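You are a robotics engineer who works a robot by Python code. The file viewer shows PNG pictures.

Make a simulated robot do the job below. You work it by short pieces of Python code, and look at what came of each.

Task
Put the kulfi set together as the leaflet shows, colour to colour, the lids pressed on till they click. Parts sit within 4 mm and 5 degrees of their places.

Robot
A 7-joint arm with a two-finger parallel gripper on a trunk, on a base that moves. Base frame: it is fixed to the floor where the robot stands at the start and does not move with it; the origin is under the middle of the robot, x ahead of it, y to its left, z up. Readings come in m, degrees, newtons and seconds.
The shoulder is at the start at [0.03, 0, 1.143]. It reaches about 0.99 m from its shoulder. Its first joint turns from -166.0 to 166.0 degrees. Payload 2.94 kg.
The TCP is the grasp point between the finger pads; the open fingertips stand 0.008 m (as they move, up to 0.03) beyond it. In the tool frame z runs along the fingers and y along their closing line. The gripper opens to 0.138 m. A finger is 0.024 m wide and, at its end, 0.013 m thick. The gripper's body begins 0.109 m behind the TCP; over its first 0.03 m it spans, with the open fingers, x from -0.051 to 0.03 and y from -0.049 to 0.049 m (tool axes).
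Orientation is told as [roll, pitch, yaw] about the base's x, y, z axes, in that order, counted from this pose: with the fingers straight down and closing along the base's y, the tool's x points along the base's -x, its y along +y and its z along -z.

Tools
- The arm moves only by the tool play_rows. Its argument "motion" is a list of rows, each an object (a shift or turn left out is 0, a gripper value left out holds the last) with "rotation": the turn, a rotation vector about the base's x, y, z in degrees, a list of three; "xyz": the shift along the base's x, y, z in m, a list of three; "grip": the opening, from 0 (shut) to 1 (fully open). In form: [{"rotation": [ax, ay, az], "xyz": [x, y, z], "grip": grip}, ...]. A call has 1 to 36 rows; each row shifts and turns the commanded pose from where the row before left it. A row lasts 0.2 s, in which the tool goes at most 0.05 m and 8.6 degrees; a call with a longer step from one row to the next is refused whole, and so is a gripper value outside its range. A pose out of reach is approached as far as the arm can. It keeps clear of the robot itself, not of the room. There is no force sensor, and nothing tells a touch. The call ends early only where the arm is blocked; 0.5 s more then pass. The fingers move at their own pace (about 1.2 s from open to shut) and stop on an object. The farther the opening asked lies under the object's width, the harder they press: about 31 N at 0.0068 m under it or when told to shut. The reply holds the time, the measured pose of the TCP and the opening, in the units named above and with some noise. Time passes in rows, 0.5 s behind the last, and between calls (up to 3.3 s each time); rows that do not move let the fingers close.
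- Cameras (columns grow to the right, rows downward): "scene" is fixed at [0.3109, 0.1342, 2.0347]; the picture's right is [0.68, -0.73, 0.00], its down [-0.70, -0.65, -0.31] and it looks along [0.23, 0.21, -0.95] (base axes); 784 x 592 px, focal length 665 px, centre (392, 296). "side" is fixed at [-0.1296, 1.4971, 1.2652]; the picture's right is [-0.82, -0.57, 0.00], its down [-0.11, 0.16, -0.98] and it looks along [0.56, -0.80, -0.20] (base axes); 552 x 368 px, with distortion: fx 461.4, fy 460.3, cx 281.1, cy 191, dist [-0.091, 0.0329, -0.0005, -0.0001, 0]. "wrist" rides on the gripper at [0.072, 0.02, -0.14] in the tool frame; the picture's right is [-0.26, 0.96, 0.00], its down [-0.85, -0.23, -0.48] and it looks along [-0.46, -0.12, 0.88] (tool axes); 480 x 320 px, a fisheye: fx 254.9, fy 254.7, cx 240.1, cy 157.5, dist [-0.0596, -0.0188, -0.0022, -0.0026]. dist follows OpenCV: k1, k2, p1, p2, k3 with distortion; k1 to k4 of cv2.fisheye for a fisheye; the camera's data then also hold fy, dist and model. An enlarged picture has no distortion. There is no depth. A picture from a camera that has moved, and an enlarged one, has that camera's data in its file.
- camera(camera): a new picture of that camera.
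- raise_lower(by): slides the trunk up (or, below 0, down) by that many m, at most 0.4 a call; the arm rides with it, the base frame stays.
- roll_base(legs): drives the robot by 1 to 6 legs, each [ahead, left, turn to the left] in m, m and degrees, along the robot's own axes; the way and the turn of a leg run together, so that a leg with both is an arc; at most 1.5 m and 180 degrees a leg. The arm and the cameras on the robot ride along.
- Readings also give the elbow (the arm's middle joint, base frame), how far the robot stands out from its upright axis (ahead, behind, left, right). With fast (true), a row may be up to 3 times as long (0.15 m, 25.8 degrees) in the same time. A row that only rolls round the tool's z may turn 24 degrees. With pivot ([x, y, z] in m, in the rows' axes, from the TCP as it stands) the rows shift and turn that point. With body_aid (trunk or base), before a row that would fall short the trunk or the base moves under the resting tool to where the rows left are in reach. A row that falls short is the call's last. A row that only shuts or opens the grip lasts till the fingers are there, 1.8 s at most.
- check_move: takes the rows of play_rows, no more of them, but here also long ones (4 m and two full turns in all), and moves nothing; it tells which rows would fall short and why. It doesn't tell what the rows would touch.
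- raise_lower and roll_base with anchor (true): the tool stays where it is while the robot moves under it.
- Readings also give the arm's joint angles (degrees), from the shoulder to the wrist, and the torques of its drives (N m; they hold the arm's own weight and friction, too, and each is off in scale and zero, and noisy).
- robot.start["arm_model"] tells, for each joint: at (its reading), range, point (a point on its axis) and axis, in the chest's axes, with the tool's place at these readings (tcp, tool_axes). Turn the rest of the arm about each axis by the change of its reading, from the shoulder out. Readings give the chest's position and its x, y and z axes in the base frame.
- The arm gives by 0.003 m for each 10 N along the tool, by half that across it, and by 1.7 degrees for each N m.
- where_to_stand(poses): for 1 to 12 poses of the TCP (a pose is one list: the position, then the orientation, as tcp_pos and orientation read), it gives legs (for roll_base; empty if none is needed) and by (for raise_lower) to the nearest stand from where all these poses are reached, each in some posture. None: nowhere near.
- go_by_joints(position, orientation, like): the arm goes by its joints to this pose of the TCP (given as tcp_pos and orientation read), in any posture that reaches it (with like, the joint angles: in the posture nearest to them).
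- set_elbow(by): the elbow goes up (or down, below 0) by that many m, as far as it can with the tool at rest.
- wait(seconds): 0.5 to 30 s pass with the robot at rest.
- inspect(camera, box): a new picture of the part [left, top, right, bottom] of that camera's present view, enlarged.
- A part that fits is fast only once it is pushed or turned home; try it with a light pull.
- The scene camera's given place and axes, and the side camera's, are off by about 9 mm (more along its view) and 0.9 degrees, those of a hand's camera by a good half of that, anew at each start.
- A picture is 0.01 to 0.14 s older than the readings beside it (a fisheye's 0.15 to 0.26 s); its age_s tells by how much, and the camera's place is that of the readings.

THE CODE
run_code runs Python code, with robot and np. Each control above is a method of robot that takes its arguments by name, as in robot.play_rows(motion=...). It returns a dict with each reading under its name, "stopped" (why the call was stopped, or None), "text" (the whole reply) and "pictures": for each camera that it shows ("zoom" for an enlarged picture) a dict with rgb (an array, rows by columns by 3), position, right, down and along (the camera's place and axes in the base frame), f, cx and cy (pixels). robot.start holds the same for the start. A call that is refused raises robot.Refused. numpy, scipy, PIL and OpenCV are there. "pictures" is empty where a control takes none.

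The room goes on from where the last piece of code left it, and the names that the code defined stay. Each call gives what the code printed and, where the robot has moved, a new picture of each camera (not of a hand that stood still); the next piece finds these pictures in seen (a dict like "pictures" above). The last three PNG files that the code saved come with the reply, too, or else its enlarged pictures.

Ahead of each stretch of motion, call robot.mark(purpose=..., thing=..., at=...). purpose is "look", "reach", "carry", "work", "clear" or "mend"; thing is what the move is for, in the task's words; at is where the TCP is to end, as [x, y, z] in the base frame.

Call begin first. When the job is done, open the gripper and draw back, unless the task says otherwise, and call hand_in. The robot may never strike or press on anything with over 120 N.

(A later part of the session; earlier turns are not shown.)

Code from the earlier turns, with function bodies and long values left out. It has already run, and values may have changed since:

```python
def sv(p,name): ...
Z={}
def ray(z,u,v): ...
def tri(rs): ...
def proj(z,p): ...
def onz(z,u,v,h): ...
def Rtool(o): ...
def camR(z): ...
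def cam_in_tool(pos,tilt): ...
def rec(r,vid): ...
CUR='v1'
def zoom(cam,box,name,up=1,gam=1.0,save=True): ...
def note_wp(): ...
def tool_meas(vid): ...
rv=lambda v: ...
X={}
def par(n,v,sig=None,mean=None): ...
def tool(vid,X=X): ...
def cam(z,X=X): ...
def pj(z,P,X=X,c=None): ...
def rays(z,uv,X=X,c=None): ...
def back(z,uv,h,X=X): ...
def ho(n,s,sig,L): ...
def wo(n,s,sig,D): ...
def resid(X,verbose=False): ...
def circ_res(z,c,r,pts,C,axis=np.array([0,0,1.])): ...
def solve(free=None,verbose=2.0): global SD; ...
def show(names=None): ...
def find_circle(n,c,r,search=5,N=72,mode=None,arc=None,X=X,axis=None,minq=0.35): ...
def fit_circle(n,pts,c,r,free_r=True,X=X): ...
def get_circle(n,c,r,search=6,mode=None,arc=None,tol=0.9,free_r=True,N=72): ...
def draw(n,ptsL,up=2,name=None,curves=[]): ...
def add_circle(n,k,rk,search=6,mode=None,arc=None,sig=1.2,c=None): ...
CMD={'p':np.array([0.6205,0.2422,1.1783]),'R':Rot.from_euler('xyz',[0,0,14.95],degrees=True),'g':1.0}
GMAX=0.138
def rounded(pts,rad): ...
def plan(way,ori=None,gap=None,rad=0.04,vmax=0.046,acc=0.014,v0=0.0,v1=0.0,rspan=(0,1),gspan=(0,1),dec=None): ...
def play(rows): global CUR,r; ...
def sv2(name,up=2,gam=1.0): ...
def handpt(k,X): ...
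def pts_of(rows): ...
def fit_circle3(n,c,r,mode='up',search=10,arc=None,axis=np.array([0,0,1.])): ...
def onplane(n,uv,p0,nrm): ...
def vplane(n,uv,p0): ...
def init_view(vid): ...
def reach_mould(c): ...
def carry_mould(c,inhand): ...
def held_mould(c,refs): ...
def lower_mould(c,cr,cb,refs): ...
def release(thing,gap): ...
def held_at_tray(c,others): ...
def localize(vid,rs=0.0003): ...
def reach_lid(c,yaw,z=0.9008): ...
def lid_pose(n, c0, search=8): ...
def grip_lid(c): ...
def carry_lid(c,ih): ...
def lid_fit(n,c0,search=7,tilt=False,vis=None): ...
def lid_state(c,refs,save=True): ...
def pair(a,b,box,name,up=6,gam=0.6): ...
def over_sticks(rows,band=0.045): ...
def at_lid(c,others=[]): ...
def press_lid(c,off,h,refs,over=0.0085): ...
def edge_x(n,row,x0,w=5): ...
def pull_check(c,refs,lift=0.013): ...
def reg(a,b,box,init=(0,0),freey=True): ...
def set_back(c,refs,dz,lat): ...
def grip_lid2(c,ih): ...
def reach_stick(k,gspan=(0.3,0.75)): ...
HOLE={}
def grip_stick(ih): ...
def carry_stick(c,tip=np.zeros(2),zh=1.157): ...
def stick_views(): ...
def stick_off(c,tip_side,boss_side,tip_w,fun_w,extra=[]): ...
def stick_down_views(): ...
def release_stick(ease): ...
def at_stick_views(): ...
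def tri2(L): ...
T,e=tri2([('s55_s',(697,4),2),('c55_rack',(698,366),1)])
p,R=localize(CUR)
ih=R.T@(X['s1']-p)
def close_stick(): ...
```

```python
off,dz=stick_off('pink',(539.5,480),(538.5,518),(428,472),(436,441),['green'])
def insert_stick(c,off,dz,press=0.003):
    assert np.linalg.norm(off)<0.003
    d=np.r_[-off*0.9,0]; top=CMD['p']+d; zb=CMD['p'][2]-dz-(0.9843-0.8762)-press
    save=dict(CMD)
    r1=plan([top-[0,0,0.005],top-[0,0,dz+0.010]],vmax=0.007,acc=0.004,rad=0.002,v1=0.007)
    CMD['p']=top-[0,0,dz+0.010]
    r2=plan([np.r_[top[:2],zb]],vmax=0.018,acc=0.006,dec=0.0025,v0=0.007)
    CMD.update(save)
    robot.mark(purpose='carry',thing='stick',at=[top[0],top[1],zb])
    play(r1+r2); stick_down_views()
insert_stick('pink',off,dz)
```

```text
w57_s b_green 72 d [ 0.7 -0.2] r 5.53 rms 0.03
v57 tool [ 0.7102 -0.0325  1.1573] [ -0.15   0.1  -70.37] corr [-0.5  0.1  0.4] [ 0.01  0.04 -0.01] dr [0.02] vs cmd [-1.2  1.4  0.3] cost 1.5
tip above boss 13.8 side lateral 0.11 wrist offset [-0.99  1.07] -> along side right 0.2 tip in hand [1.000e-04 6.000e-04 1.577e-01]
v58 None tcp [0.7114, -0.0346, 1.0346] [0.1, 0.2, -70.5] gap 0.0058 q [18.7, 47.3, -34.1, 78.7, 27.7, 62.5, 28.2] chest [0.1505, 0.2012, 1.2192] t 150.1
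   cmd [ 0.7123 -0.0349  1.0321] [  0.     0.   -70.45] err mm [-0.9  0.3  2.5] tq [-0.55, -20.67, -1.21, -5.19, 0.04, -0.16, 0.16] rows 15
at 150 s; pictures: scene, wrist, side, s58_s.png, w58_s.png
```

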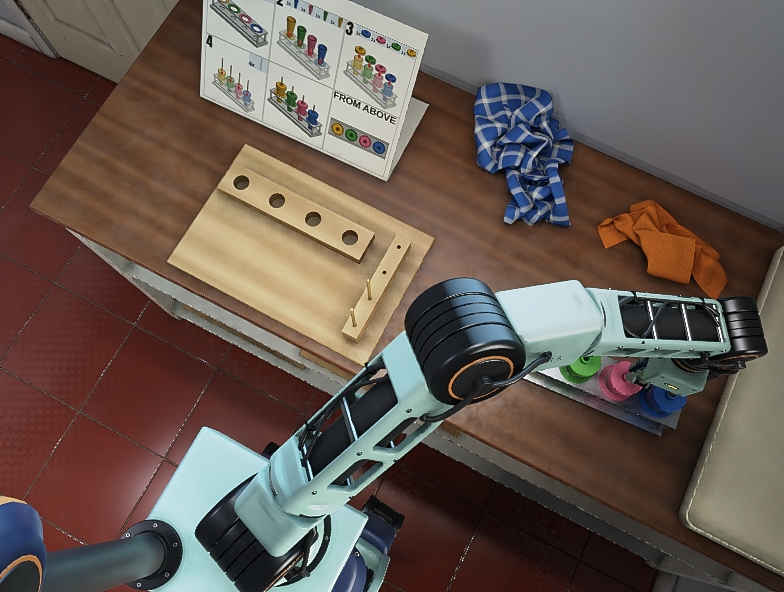

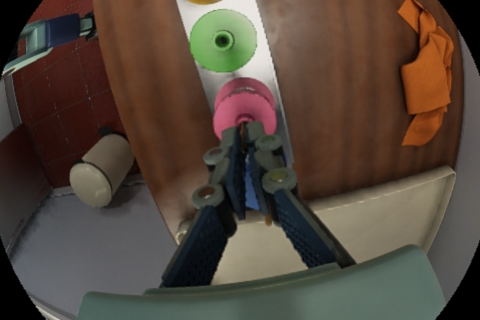

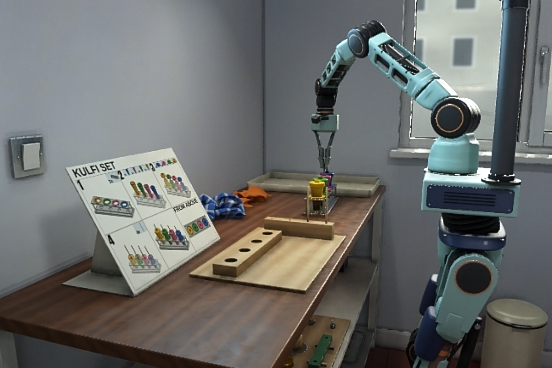

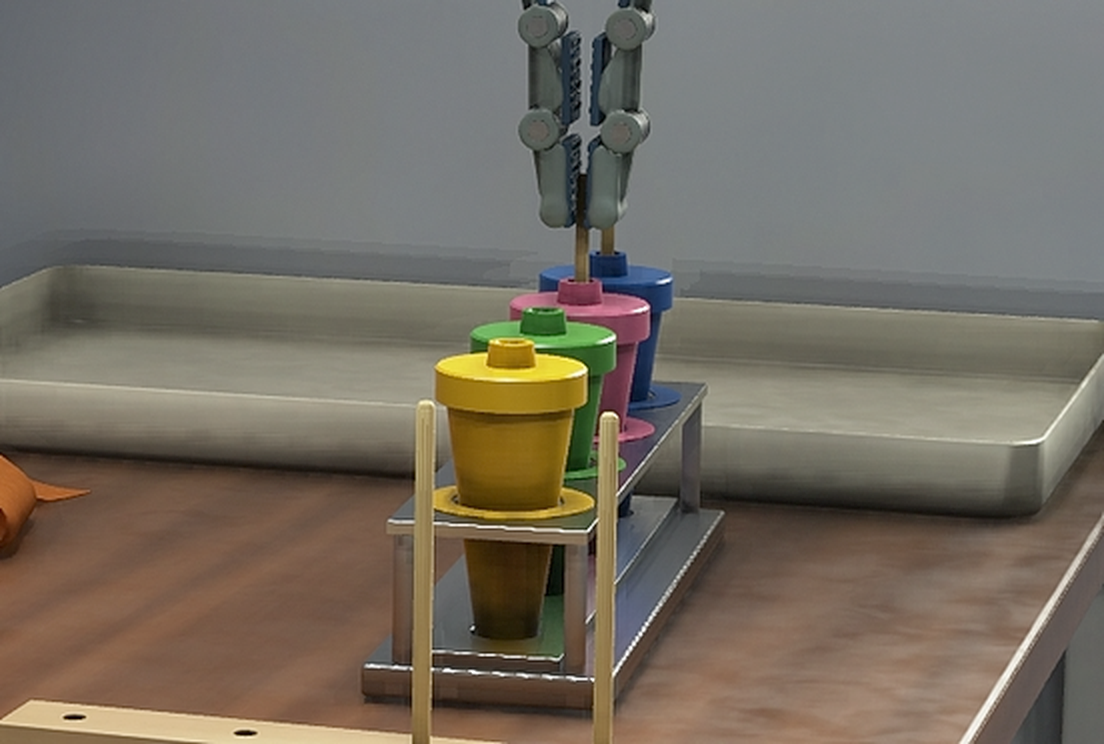

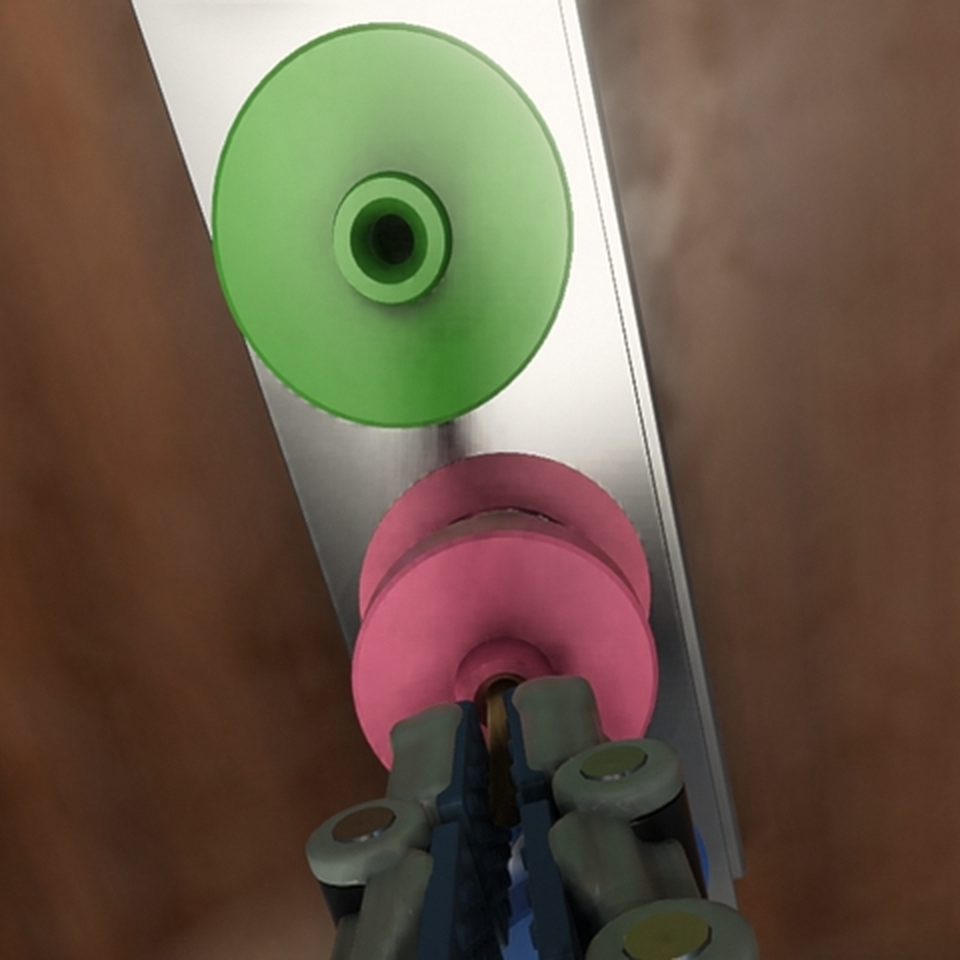

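```python
print(vplane('s58_s',np.array([[582,175],[581,282]])/2,HOLE['pink'])[:,2])
release_stick(0.002)
play(reach_stick('s2'))
def at_stick_views():
    k=CUR[1:]; zoom('wrist',[185,50,305,190],'w%s_s'%k,2); init_view(CUR); zoom('side',[268,155,360,226],'s%s_s'%k,2,0.8)
    zoom('scene',[505,315,705,430],'c%s_rack'%k)
at_stick_views()
```

```text
[1.02620042 0.98430673]
v59 None tcp [0.7114, -0.0353, 1.0342] [0.1, 0.2, -70.5] gap 0.0238 q [18.7, 47.2, -34.1, 78.9, 27.7, 62.3, 28.1] chest [0.151, 0.2011, 1.219] t 150.8
   cmd [ 0.7123 -0.0349  1.0341] [  0.     0.   -70.45] err mm [-0.9 -0.4  0.1] tq [-0.78, -24.63, -2.07, -6.83, -0.02, 0.02, 0.23] rows 2
every row is in reach
v60 None tcp [0.5364, 0.3748, 1.0268] [0.0, 0.1, -70.5] gap 0.0238 q [-38.1, 21.3, -31.9, 122.4, 17.2, 40.7, 80.0] chest [0.1511, 0.2011, 1.2185] t 154.5
   cmd [0.5357 0.3756 1.0266] [  0.     0.   -70.45] err mm [ 0.7 -0.8  0.2] tq [-0.43, -15.57, -0.09, -5.92, 0.03, 0.03, 0.15] rows 17
at 155 s; pictures: scene, wrist, side, w60_s.png, s60_s.png, c60_rack.png
```

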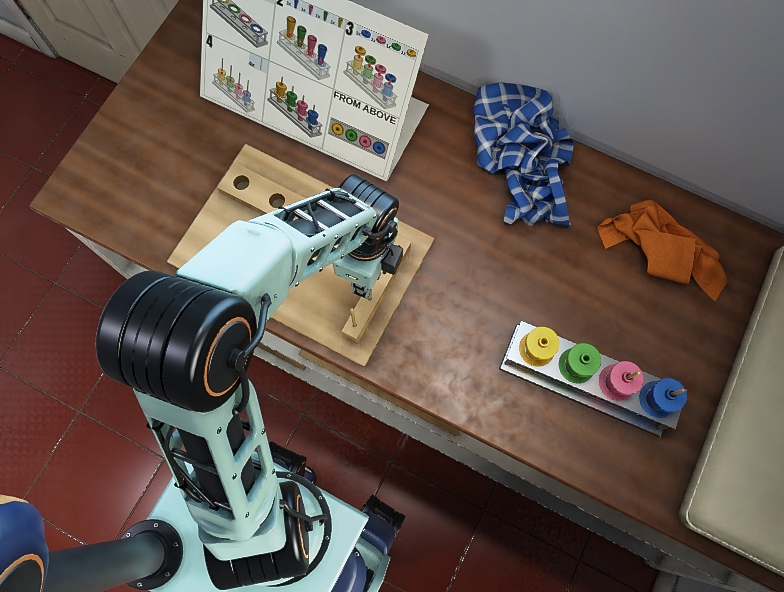

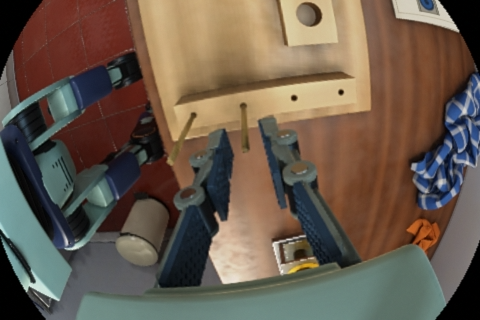

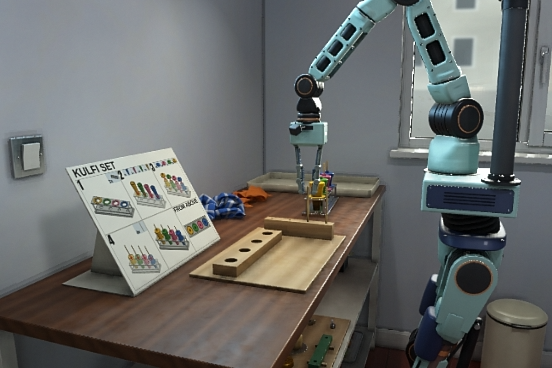

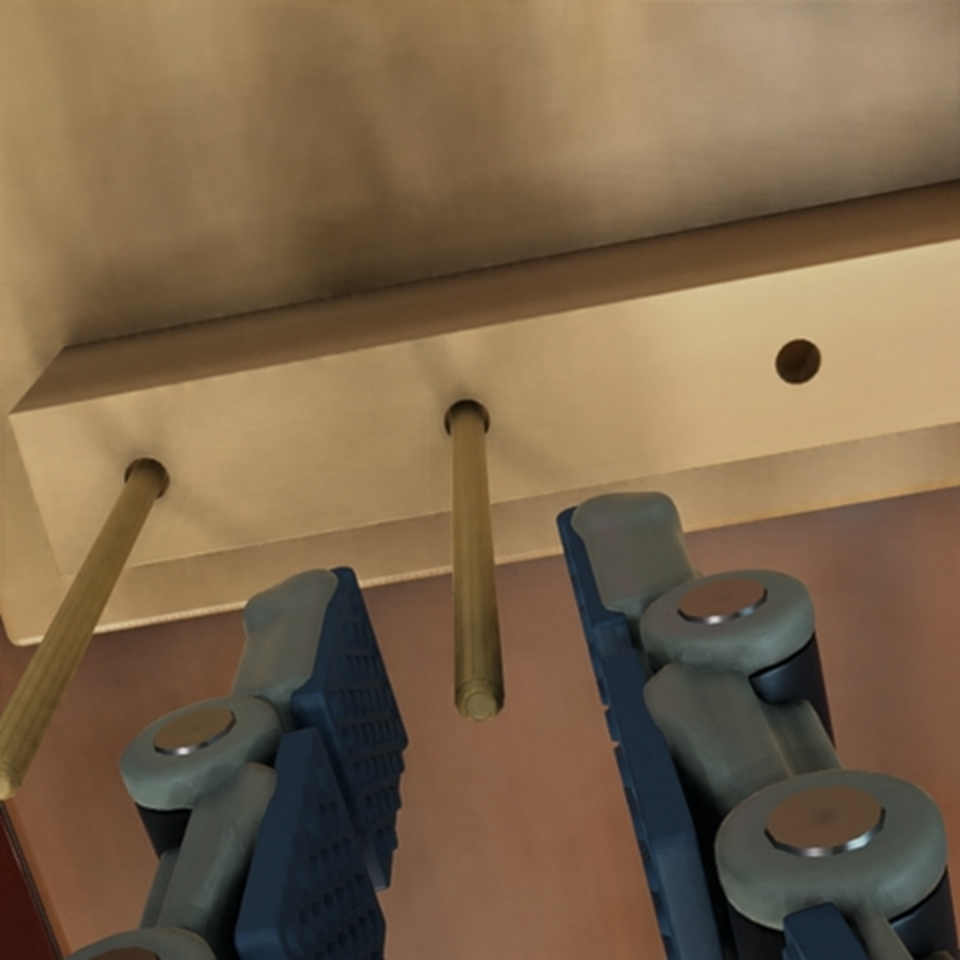

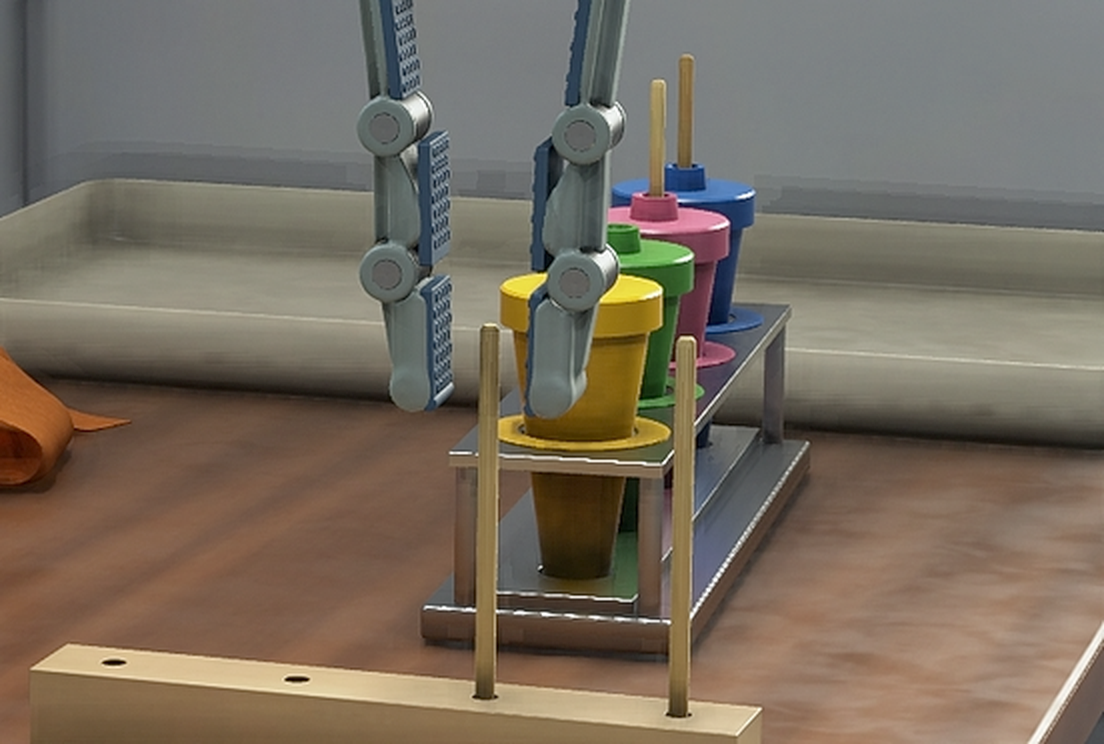

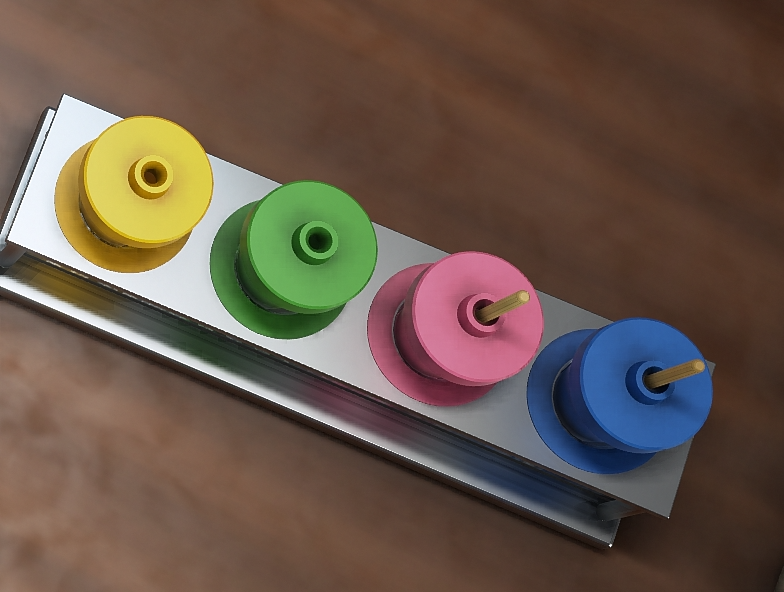

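```python
T,e=tri2([('s60_s',(658,81),2),('c60_rack',(524,297),1)]); print('pink stick top',T.round(4),np.round(e,4),'vs ring',((T-X['r_pink'])*1000).round(1))
wo('w60_s',2,1.0,{'s2':(480,704),'h2':(467,419),'h3':(147,478),'h1':(798,361)})
p,R=localize(CUR); ih=R.T@(X['s2']-p); print('stick top in hand',ih.round(4))
if abs(ih[1])>0.0008: grip_stick([0,ih[1]])
else: close_stick()
play(carry_stick('green',np.array([ih[0],0]),1.157))
stick_views()
```

```text
pink stick top [ 0.7107 -0.034   1.0265] [0.0003 0.0003] vs ring [ -1.1  -0.6 100.2]
v60 tool [0.536  0.3756 1.0275] [ -0.08   0.09 -70.44] corr [-0.3 -0.4  1.1] [0.04 0.05 0.01] dr [] vs cmd [0.3 0.  0.9] cost 4.6
stick top in hand [ 0.     -0.0003  0.009 ]
v61 None tcp [0.5364, 0.3748, 1.027] [0.0, 0.2, -70.5] gap 0.0057 q [-38.1, 21.2, -31.9, 122.4, 17.2, 40.7, 80.0] chest [0.151, 0.2011, 1.2185] t 155.3
   cmd [0.5357 0.3756 1.0266] [  0.     0.   -70.45] err mm [ 0.7 -0.8  0.4] tq [-0.63, -14.81, -0.16, -6.17, -0.01, 0.11, 0.2] rows 1
every row is in reach
v62 None tcp [0.6866, 0.0354, 1.1575] [0.0, 0.2, -70.5] gap 0.0057 q [5.4, 33.3, -42.3, 83.3, 22.8, 72.3, 35.3] chest [0.151, 0.2011, 1.2187] t 159.4
   cmd [0.6883 0.0354 1.157 ] [  0.     0.   -70.45] err mm [-1.7 -0.   0.5] tq [-0.29, -20.52, -1.73, -7.59, 0.07, 0.03, 0.14] rows 18
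at 159 s; pictures: scene, wrist, side, w62_s.png, s62_s.png, w62_t.png
```

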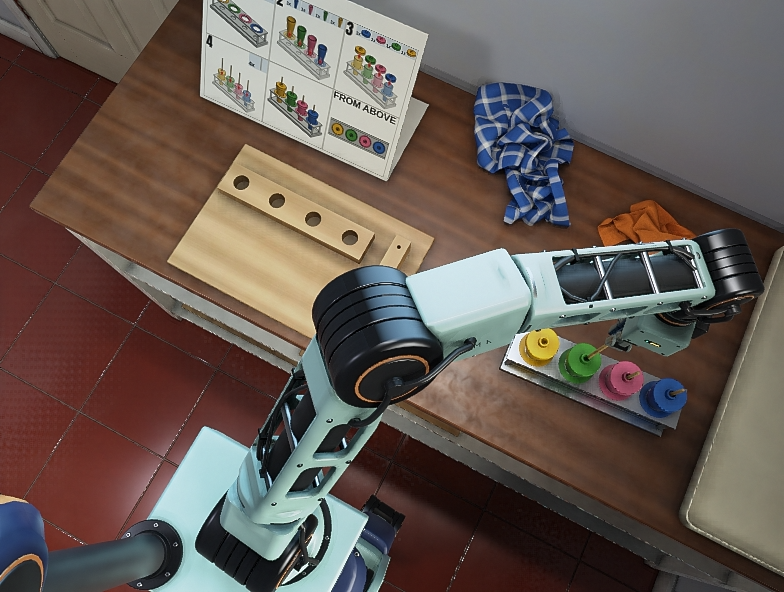

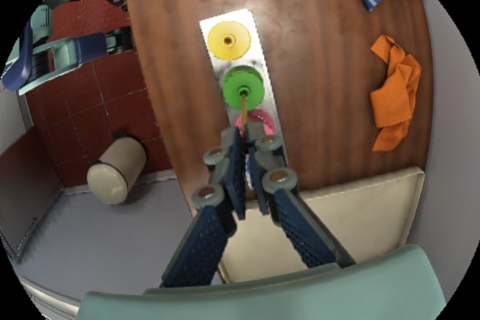

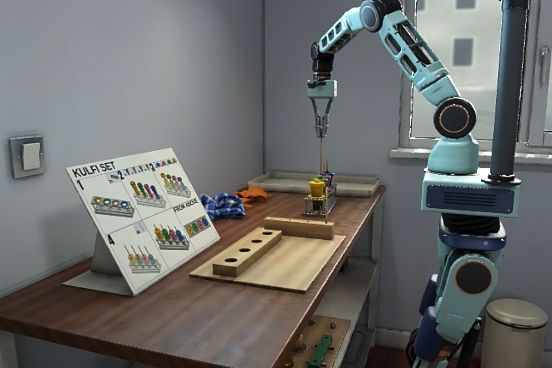

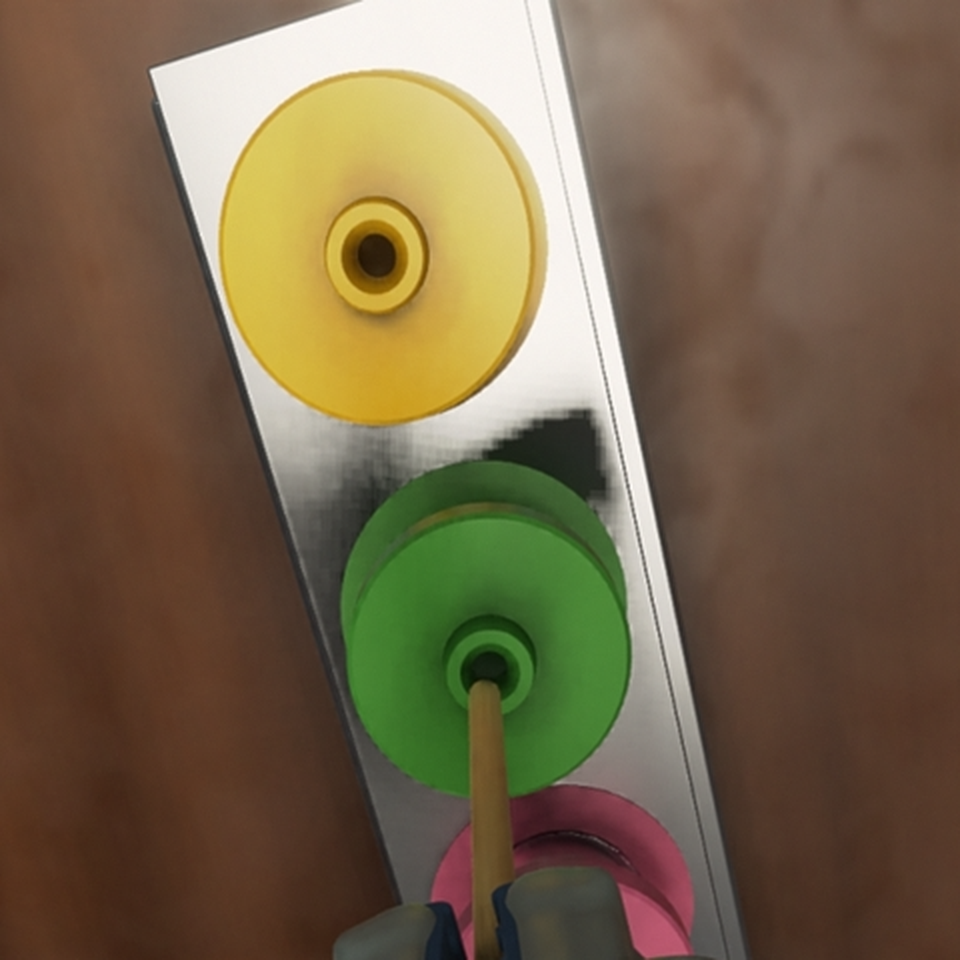

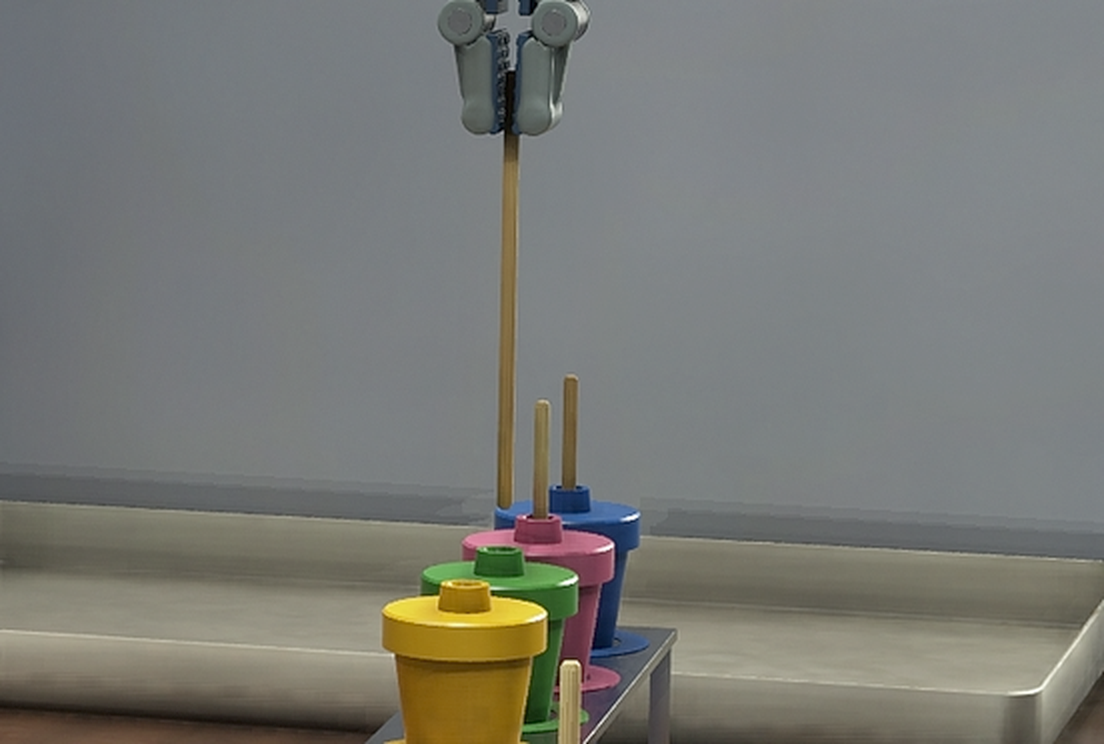

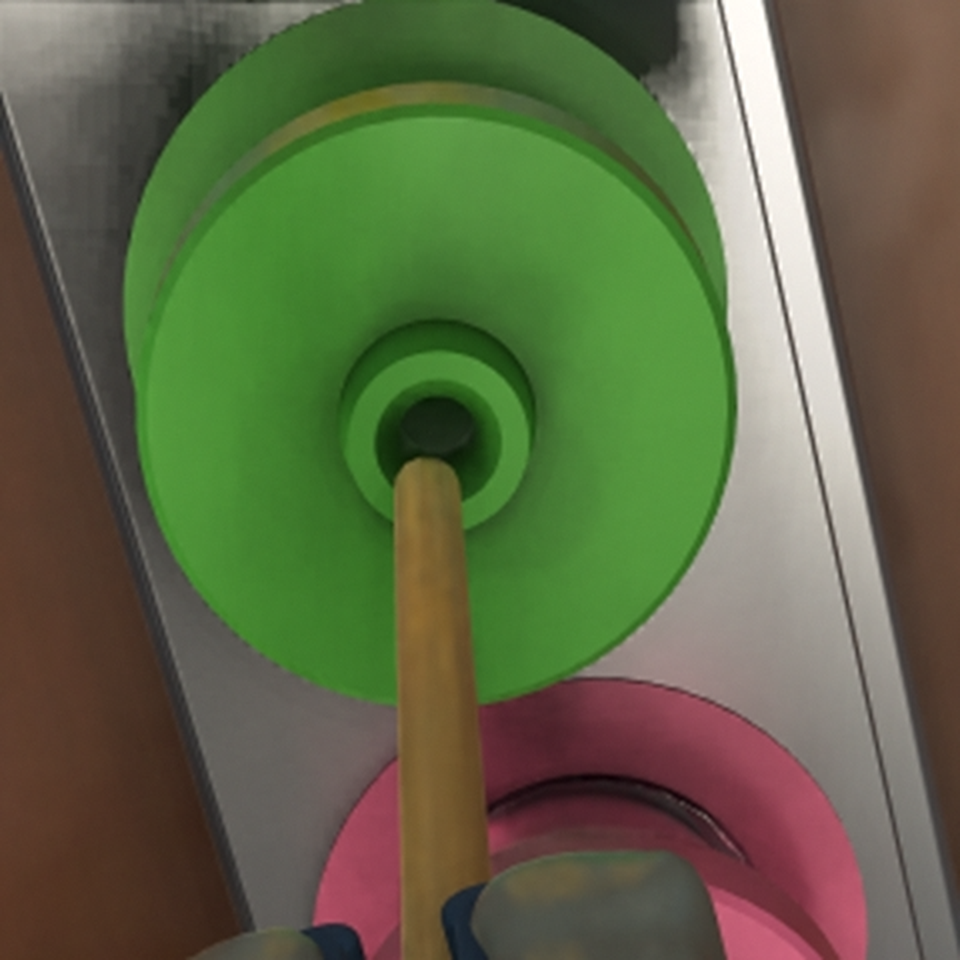

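```python
off,dz=stick_off('green',(504.5,509),(498.5,551),(427,488),(438,441),['yellow'])
sr=np.array(Z['s62_s']['right'])[:2]; off=off+sr*0.0003
insert_stick('green',off,dz)
```

```text
w62_s b_yellow 72 d [-0.1 -0.2] r 5.54 rms 0.05
v62 tool [0.6866 0.0359 1.157 ] [-1.000e-02  1.200e-01 -7.045e+01] corr [0.1 0.1 0.1] [ 0.01 -0.01  0.02] dr [0.03] vs cmd [-1.7  0.5 -0. ] cost 0.3
tip above boss 14.7 side lateral 1.81 wrist offset [-1.2  -0.09] -> along side right 1.04 tip in hand [-0.001   0.0002  0.1569]
v63 None tcp [0.6896, 0.0354, 1.0347] [0.2, 0.2, -70.5] gap 0.0057 q [7.3, 41.8, -38.4, 91.0, 29.5, 57.7, 30.5] chest [0.1501, 0.2011, 1.2176] t 162.5
   cmd [0.6896 0.0356 1.0312] [  0.     0.   -70.45] err mm [ 0.  -0.2  3.5] tq [-0.16, -17.03, -1.04, -5.25, 0.09, -0.21, 0.15] rows 15
at 163 s; pictures: scene, wrist, side, s63_s.png, w63_s.png
```

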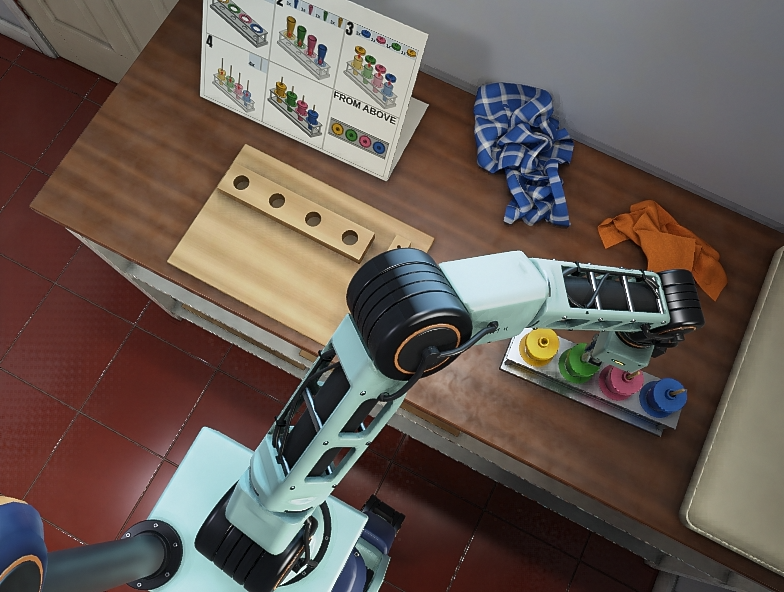

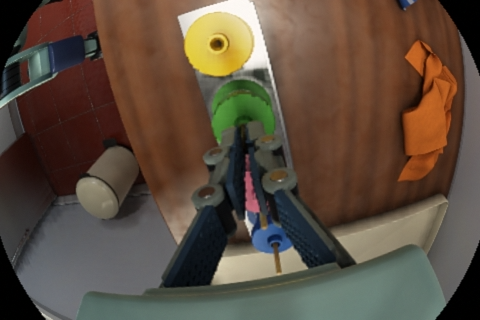

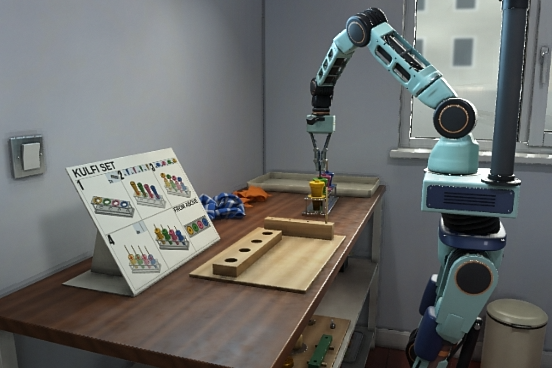

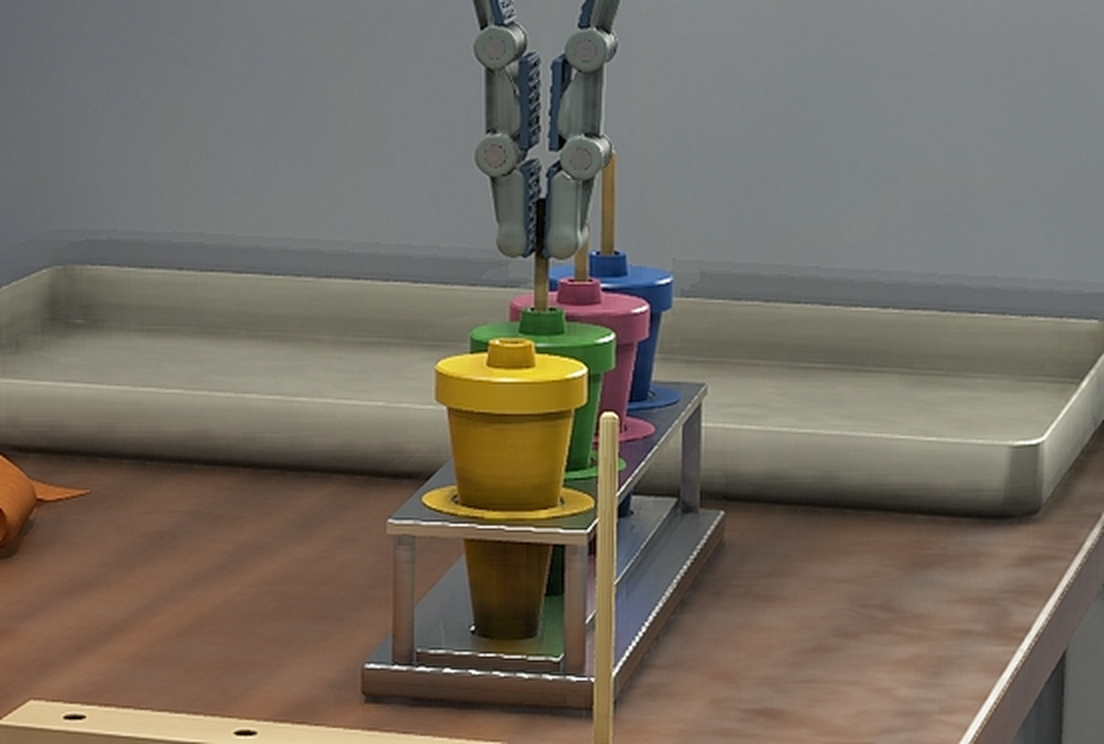

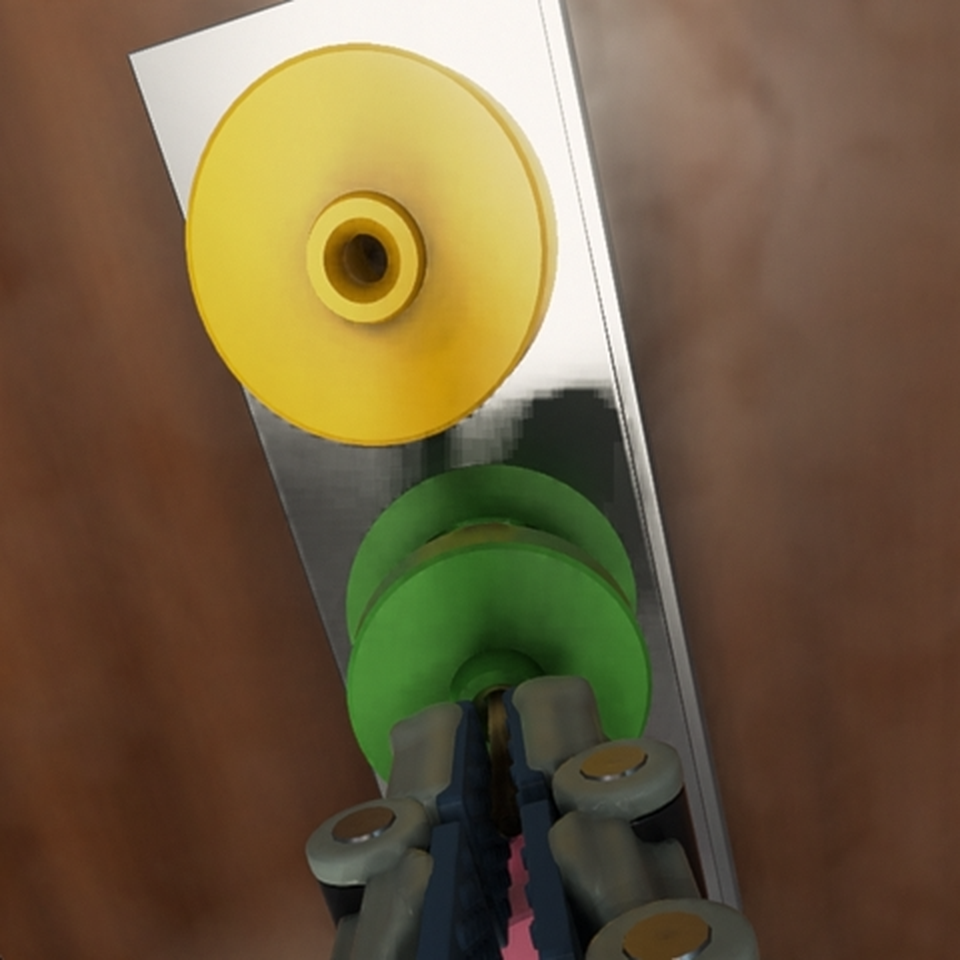

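```python
print(vplane('s63_s',np.array([[541,199],[542,312]])/2,HOLE['green']))
robot.mark(purpose='clear',thing='stick',at=(CMD['p']+[-0.0012,-0.0005,0.003]).tolist())
play([{'xyz':[-0.0012,-0.0005,0.003]},{'grip':0.024/GMAX}])
play(reach_stick('s3'))
at_stick_views()
```

```text
[[0.6897401  0.03626803 1.02662707]
 [0.68880859 0.03574376 0.98407701]]
v64 None tcp [0.6885, 0.0351, 1.0338] [0.2, 0.1, -70.5] gap 0.0238 q [7.2, 41.6, -38.5, 91.4, 29.4, 57.5, 30.5] chest [0.15, 0.2004, 1.218] t 163.2
   cmd [0.6884 0.0351 1.0342] [  0.     0.   -70.45] err mm [ 0.1 -0.  -0.4] tq [-0.45, -21.15, -2.19, -7.13, -0.01, 0.22, 0.22] rows 2
every row is in reach
v65 None tcp [0.4812, 0.36, 1.0258] [0.1, 0.2, -70.5] gap 0.0238 q [-46.6, 14.9, -37.9, 132.5, 15.4, 36.6, 82.4] chest [0.1501, 0.2001, 1.2177] t 166.8
   cmd [0.4824 0.3616 1.0266] [  0.     0.   -70.45] err mm [-1.2 -1.6 -0.8] tq [-0.45, -12.09, 0.15, -6.01, 0.02, 0.1, 0.16] rows 16
at 167 s; pictures: scene, wrist, side, w65_s.png, s65_s.png, c65_rack.png
```

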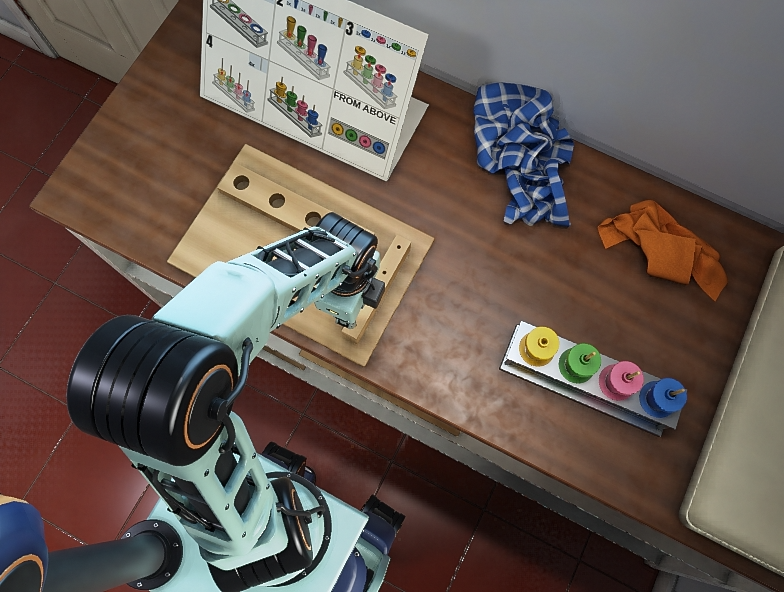

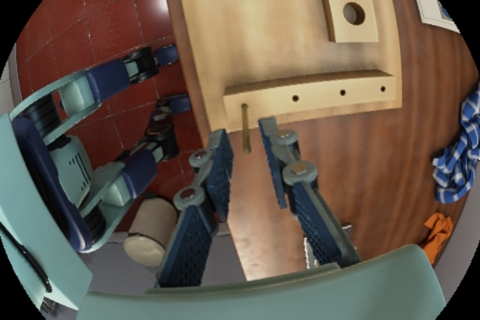

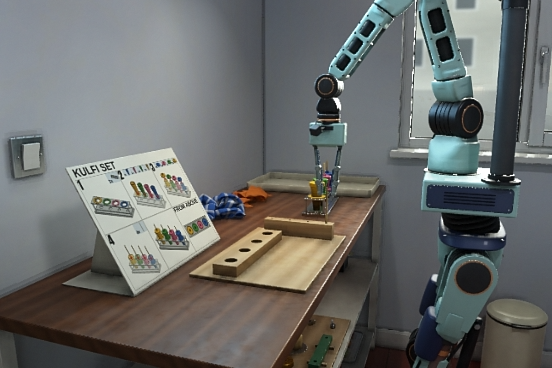

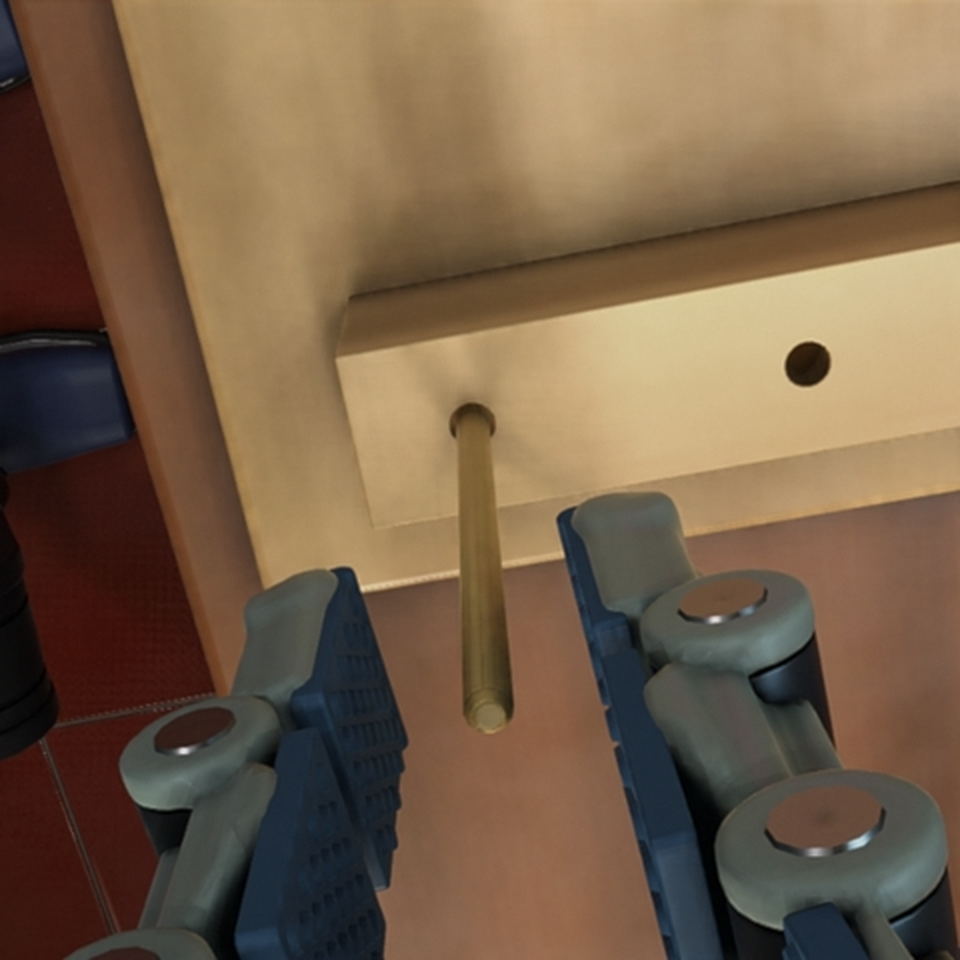

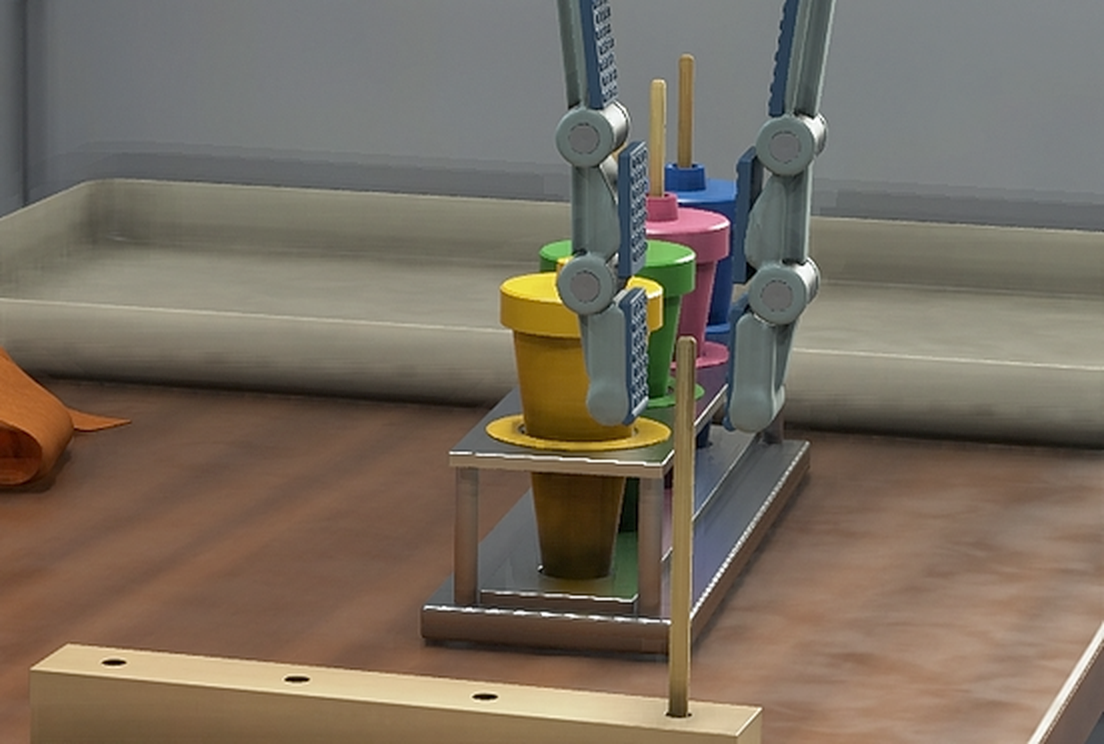

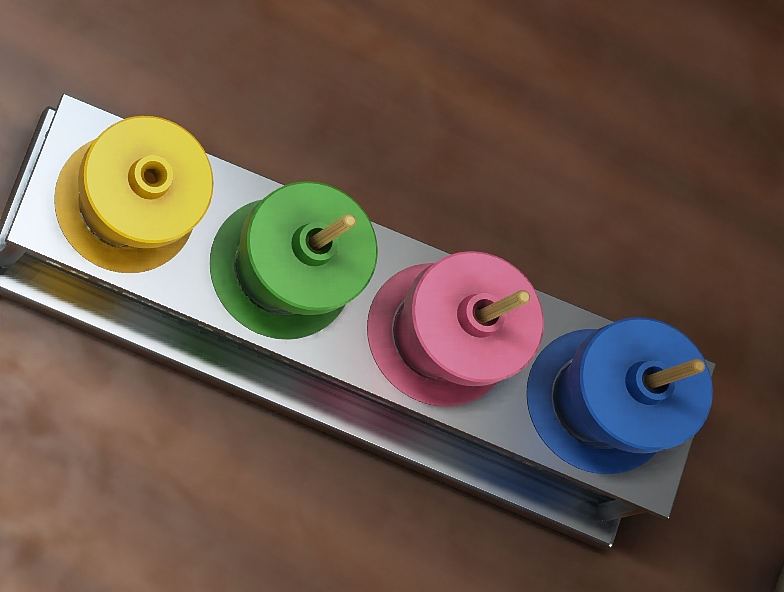

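```python
wo('w65_s',2,1.0,{'s3':(488,716),'h3':(473,422),'h2':(807,364)})
p,R=localize(CUR); ih=R.T@(X['s3']-p); print('stick top in hand',ih.round(4))
if abs(ih[1])>0.0008: grip_stick([0,ih[1]])
else: close_stick()
play(carry_stick('yellow',np.array([ih[0],0]),1.156))
stick_views()
```

```text
v65 tool [0.4818 0.3615 1.0252] [ 2.000e-02  6.000e-02 -7.047e+01] corr [ 0.4  0.7 -0.4] [-0.03  0.04  0.  ] dr [] vs cmd [-0.6 -0.1 -1.4] cost 2.4
stick top in hand [-0.0001  0.0006  0.0067]
v66 None tcp [0.4813, 0.3601, 1.0259] [0.1, 0.2, -70.5] gap 0.0056 q [-46.6, 14.8, -37.9, 132.5, 15.4, 36.6, 82.4] chest [0.1501, 0.2001, 1.2177] t 167.6
   cmd [0.4824 0.3616 1.0266] [  0.     0.   -70.45] err mm [-1.1 -1.5 -0.7] tq [-0.7, -11.41, 0.07, -5.81, 0.0, 0.09, 0.19] rows 1
every row is in reach
v67 None tcp [0.6629, 0.1011, 1.1568] [0.1, 0.2, -70.5] gap 0.0056 q [-9.2, 28.5, -49.7, 93.1, 23.0, 69.2, 39.9] chest [0.1507, 0.2004, 1.2171] t 171.4
   cmd [0.6632 0.103  1.156 ] [  0.     0.   -70.45] err mm [-0.3 -1.9  0.8] tq [-0.13, -16.59, -1.7, -7.38, 0.08, 0.02, 0.14] rows 17
at 171 s; pictures: scene, wrist, side, w67_s.png, s67_s.png, w67_t.png
```

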